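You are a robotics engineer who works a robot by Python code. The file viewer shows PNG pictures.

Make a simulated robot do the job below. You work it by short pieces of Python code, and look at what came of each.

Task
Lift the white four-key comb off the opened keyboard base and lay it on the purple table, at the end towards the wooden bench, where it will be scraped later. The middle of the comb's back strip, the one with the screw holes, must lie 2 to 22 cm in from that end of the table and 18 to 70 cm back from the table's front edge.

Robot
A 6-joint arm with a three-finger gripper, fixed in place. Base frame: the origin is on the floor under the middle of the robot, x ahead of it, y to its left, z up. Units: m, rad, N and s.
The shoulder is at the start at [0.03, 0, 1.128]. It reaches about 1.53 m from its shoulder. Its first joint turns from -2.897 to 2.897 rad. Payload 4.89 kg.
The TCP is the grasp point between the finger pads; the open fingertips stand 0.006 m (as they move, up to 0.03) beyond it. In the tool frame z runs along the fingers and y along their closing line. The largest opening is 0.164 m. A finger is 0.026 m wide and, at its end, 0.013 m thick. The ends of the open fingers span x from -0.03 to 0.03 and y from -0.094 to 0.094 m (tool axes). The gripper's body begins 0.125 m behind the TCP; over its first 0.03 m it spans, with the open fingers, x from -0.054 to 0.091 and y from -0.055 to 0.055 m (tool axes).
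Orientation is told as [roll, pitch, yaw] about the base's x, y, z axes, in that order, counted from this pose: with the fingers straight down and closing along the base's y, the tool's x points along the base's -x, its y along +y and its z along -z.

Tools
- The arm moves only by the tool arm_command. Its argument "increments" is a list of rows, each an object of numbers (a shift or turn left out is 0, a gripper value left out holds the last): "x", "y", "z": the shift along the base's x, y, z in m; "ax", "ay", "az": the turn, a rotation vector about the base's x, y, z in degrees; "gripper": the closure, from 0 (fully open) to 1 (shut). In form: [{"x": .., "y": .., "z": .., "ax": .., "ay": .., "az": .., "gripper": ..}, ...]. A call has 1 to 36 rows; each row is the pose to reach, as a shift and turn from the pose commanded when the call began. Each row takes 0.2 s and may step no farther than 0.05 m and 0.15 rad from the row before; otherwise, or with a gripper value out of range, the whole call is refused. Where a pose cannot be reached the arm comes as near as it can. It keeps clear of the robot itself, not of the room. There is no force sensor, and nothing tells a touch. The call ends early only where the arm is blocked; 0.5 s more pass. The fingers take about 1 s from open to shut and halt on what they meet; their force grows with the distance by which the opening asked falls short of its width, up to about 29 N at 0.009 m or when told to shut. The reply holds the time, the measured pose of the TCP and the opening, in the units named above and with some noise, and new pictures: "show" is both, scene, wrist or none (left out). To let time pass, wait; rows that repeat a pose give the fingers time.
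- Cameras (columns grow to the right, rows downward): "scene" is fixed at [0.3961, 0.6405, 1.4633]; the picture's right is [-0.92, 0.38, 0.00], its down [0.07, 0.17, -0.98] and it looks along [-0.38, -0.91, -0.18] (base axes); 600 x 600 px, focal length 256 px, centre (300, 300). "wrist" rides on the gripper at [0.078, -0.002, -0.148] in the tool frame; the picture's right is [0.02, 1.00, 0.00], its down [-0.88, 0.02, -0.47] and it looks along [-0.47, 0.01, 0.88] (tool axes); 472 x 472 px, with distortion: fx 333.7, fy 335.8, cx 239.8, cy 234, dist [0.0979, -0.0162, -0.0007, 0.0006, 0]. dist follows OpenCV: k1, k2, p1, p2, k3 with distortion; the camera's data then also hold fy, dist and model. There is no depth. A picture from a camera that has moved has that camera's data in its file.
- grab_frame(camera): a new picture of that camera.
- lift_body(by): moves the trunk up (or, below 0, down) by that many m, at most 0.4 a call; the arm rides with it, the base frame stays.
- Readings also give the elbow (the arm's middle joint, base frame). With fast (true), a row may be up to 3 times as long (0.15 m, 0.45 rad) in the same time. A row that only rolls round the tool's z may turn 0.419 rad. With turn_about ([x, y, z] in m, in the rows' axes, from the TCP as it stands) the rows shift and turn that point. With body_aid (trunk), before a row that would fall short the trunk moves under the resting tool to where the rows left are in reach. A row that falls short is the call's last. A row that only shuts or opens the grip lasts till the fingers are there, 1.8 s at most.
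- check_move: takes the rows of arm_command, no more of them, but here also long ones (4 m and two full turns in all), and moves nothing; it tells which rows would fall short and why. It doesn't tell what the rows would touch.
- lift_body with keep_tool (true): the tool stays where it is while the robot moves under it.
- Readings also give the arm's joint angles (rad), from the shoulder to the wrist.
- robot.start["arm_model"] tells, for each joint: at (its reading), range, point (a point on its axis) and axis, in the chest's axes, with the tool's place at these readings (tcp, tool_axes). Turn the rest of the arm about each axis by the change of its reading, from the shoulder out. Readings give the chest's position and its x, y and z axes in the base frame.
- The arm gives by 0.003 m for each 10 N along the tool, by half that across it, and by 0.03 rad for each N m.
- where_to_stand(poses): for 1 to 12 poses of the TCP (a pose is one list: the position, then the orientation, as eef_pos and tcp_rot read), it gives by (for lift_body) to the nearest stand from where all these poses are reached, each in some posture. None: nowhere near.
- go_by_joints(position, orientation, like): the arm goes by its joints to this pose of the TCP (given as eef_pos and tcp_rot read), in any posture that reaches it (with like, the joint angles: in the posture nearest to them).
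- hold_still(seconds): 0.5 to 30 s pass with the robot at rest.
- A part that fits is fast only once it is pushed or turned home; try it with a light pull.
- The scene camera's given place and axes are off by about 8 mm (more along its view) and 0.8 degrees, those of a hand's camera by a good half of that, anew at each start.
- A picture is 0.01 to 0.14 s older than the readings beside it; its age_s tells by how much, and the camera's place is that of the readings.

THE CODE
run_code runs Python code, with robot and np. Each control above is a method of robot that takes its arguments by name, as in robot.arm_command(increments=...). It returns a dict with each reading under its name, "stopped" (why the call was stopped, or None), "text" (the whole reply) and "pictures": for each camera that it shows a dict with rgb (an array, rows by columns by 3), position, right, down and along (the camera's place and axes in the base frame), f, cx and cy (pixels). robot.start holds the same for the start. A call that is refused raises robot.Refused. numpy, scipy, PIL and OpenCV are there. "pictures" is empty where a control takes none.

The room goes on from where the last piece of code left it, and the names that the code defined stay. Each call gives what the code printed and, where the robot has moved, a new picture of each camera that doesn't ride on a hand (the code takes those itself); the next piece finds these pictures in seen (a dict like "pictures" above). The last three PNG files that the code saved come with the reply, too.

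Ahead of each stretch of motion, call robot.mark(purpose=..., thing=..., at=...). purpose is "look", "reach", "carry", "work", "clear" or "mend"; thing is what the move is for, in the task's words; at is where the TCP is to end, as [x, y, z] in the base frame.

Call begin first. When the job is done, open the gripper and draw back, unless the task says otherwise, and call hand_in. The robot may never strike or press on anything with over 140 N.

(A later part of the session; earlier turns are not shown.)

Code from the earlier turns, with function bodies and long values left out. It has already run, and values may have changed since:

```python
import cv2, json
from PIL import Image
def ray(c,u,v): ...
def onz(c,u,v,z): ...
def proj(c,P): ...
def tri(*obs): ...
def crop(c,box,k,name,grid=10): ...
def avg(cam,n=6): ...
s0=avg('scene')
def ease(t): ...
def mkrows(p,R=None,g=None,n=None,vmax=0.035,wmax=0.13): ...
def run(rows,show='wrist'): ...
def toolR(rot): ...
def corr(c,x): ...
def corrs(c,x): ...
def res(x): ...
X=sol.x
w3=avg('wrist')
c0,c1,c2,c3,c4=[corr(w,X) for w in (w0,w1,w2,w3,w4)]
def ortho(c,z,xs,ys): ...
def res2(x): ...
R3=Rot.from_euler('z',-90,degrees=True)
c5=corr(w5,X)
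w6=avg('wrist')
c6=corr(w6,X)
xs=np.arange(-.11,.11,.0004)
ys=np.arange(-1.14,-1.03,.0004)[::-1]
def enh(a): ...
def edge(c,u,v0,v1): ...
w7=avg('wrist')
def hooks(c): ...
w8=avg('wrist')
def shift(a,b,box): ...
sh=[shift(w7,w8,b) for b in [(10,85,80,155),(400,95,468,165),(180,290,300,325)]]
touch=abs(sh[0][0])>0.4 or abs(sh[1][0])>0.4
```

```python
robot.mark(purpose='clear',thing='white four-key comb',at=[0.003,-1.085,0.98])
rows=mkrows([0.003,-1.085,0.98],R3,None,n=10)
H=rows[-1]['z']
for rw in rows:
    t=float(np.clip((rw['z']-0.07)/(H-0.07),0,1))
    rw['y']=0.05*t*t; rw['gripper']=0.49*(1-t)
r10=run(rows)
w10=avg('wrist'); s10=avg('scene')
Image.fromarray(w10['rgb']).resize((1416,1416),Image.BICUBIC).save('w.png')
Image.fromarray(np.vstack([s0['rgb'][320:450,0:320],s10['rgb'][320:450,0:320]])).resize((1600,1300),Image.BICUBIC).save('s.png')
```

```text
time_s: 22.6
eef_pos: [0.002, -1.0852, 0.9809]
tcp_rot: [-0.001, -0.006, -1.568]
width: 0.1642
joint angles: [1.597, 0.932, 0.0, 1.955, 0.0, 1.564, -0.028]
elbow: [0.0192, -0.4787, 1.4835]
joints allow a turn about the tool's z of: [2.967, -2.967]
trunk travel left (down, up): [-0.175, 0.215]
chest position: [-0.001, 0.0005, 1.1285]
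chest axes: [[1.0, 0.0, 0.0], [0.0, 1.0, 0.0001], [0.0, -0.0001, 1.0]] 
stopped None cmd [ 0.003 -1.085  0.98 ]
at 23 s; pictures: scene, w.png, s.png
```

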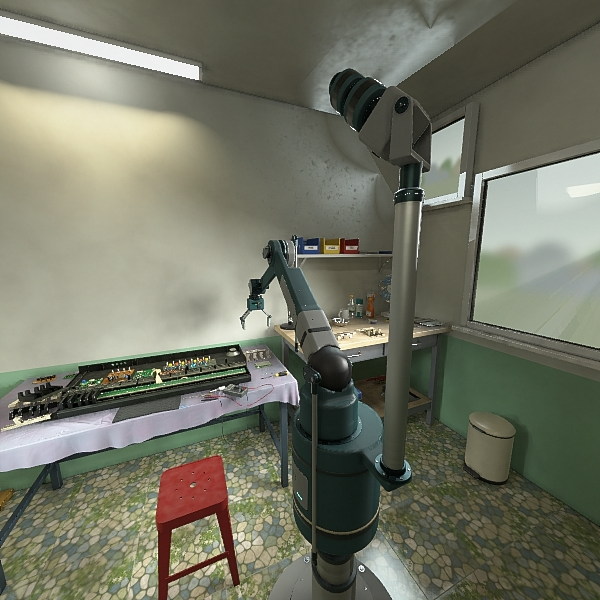

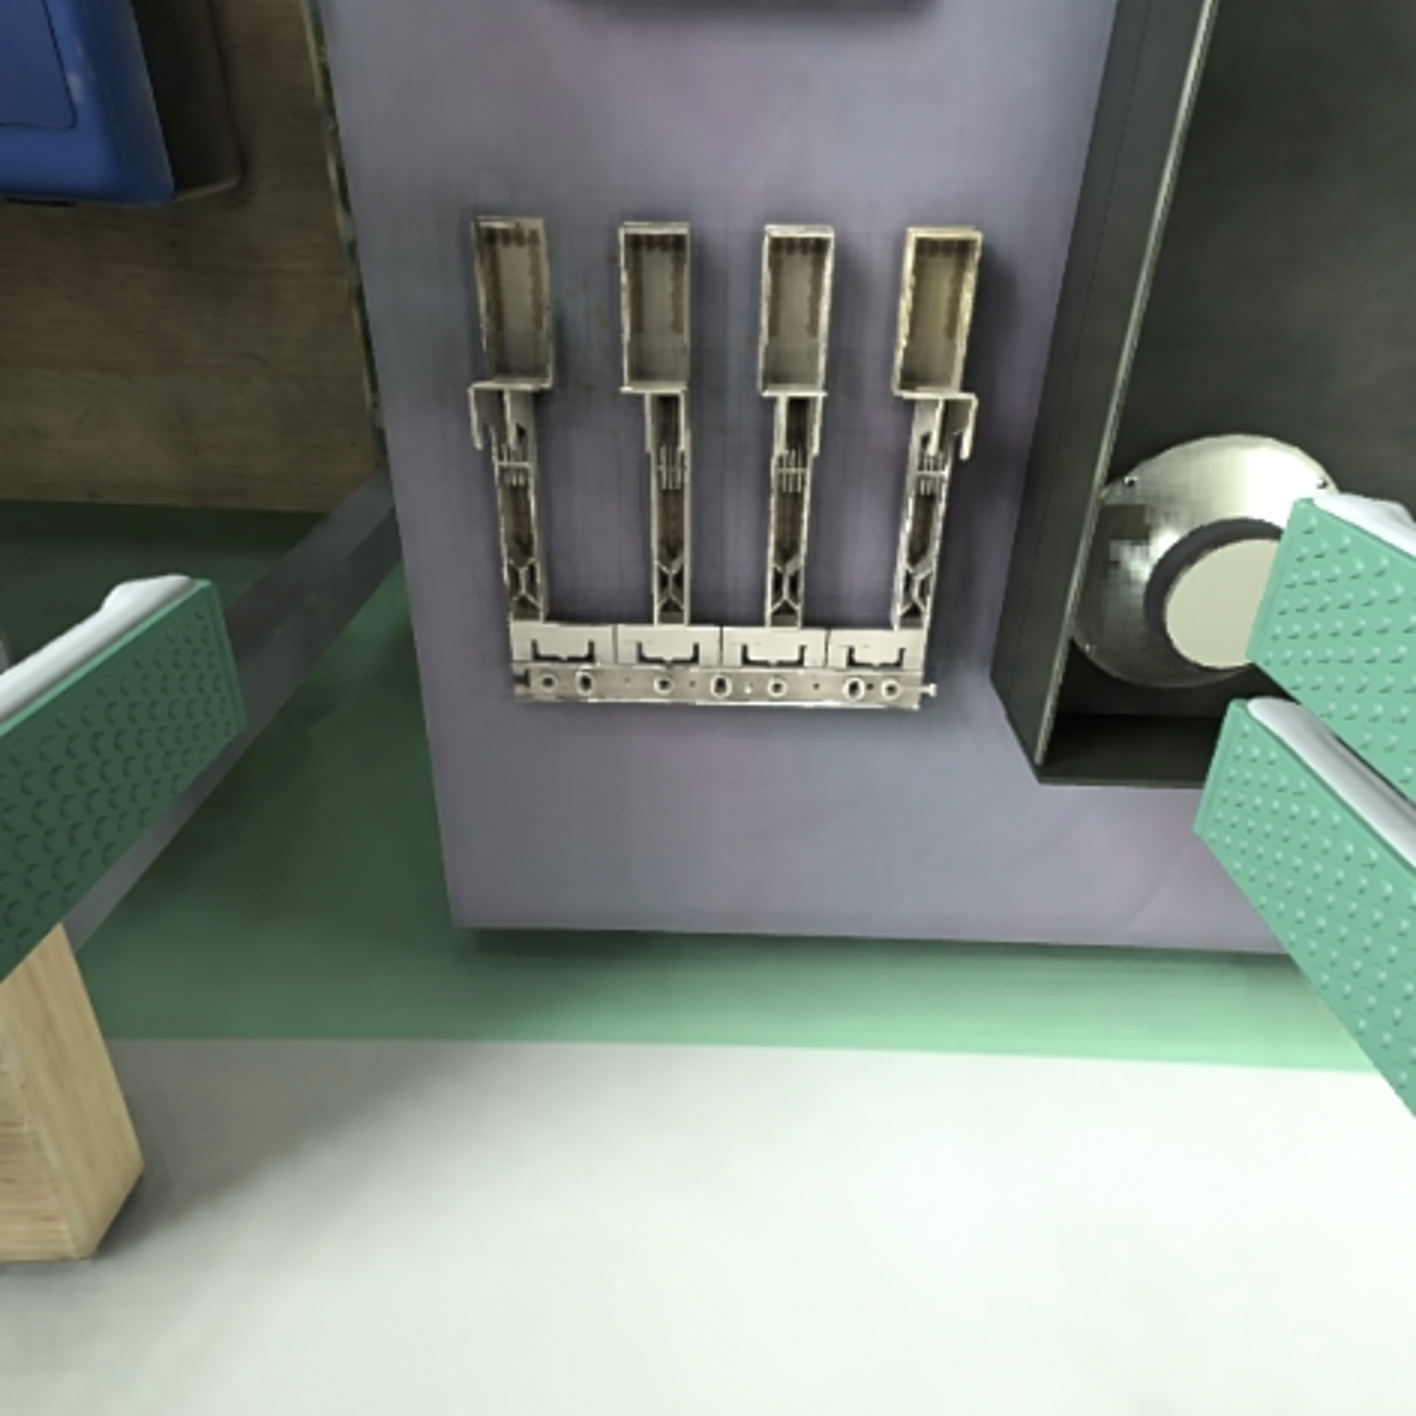

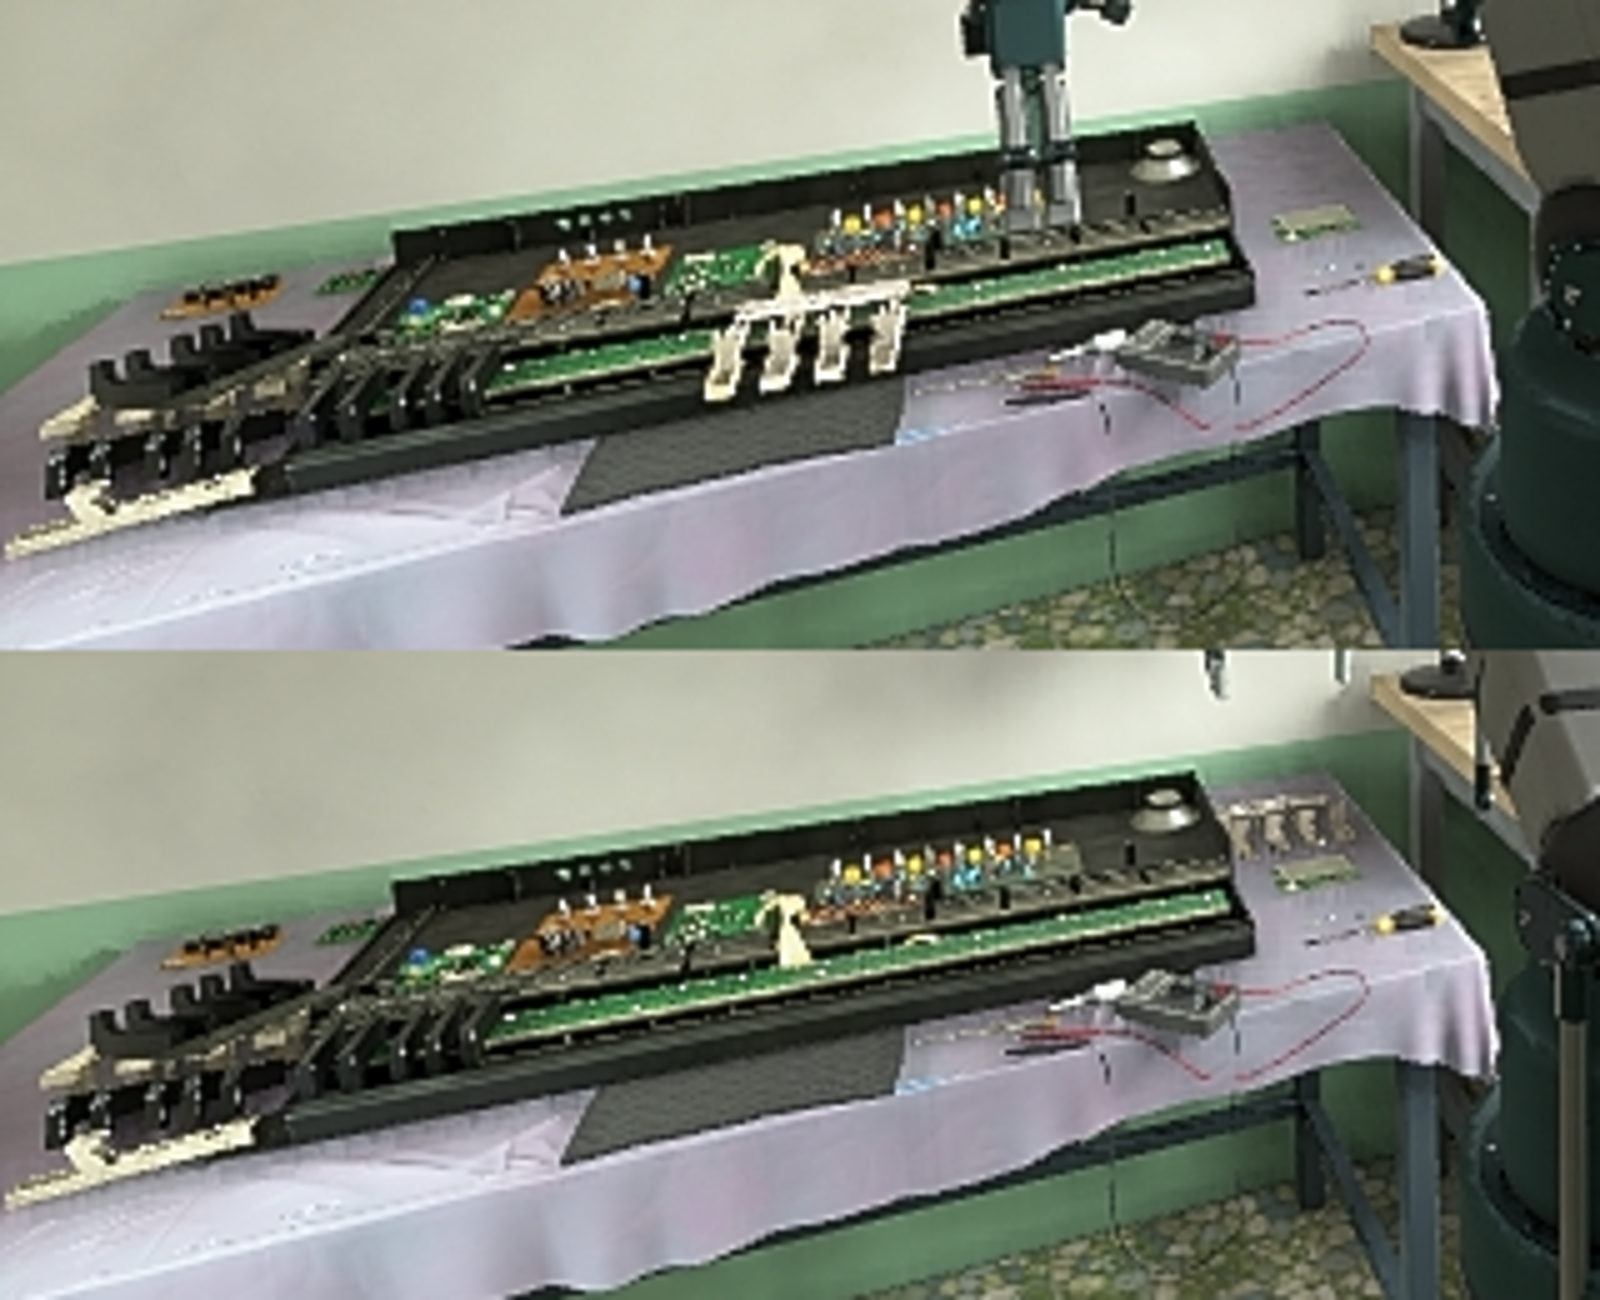

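```python
c10=corr(w10,X)
m=onz(c10,240,228.5,.763); e=onz(c10,142,232,.749); fr=onz(c0,217,220,.749)
print(m,e,fr,'in from end',m[0]-e[0],'back from front',fr[1]-m[1],-0.648-m[1])
```

```text
[ 0.0024 -1.1992  0.763 ] [-0.1218 -1.2146  0.749 ] [ 0.4767 -0.6221  0.749 ] in from end 0.12425237104217769 back from front 0.5771365091139484 0.5512055717569383
at 23 s; pictures: none, as the robot has not moved
```

Request:
hand_in()

```text
Handed in.
```

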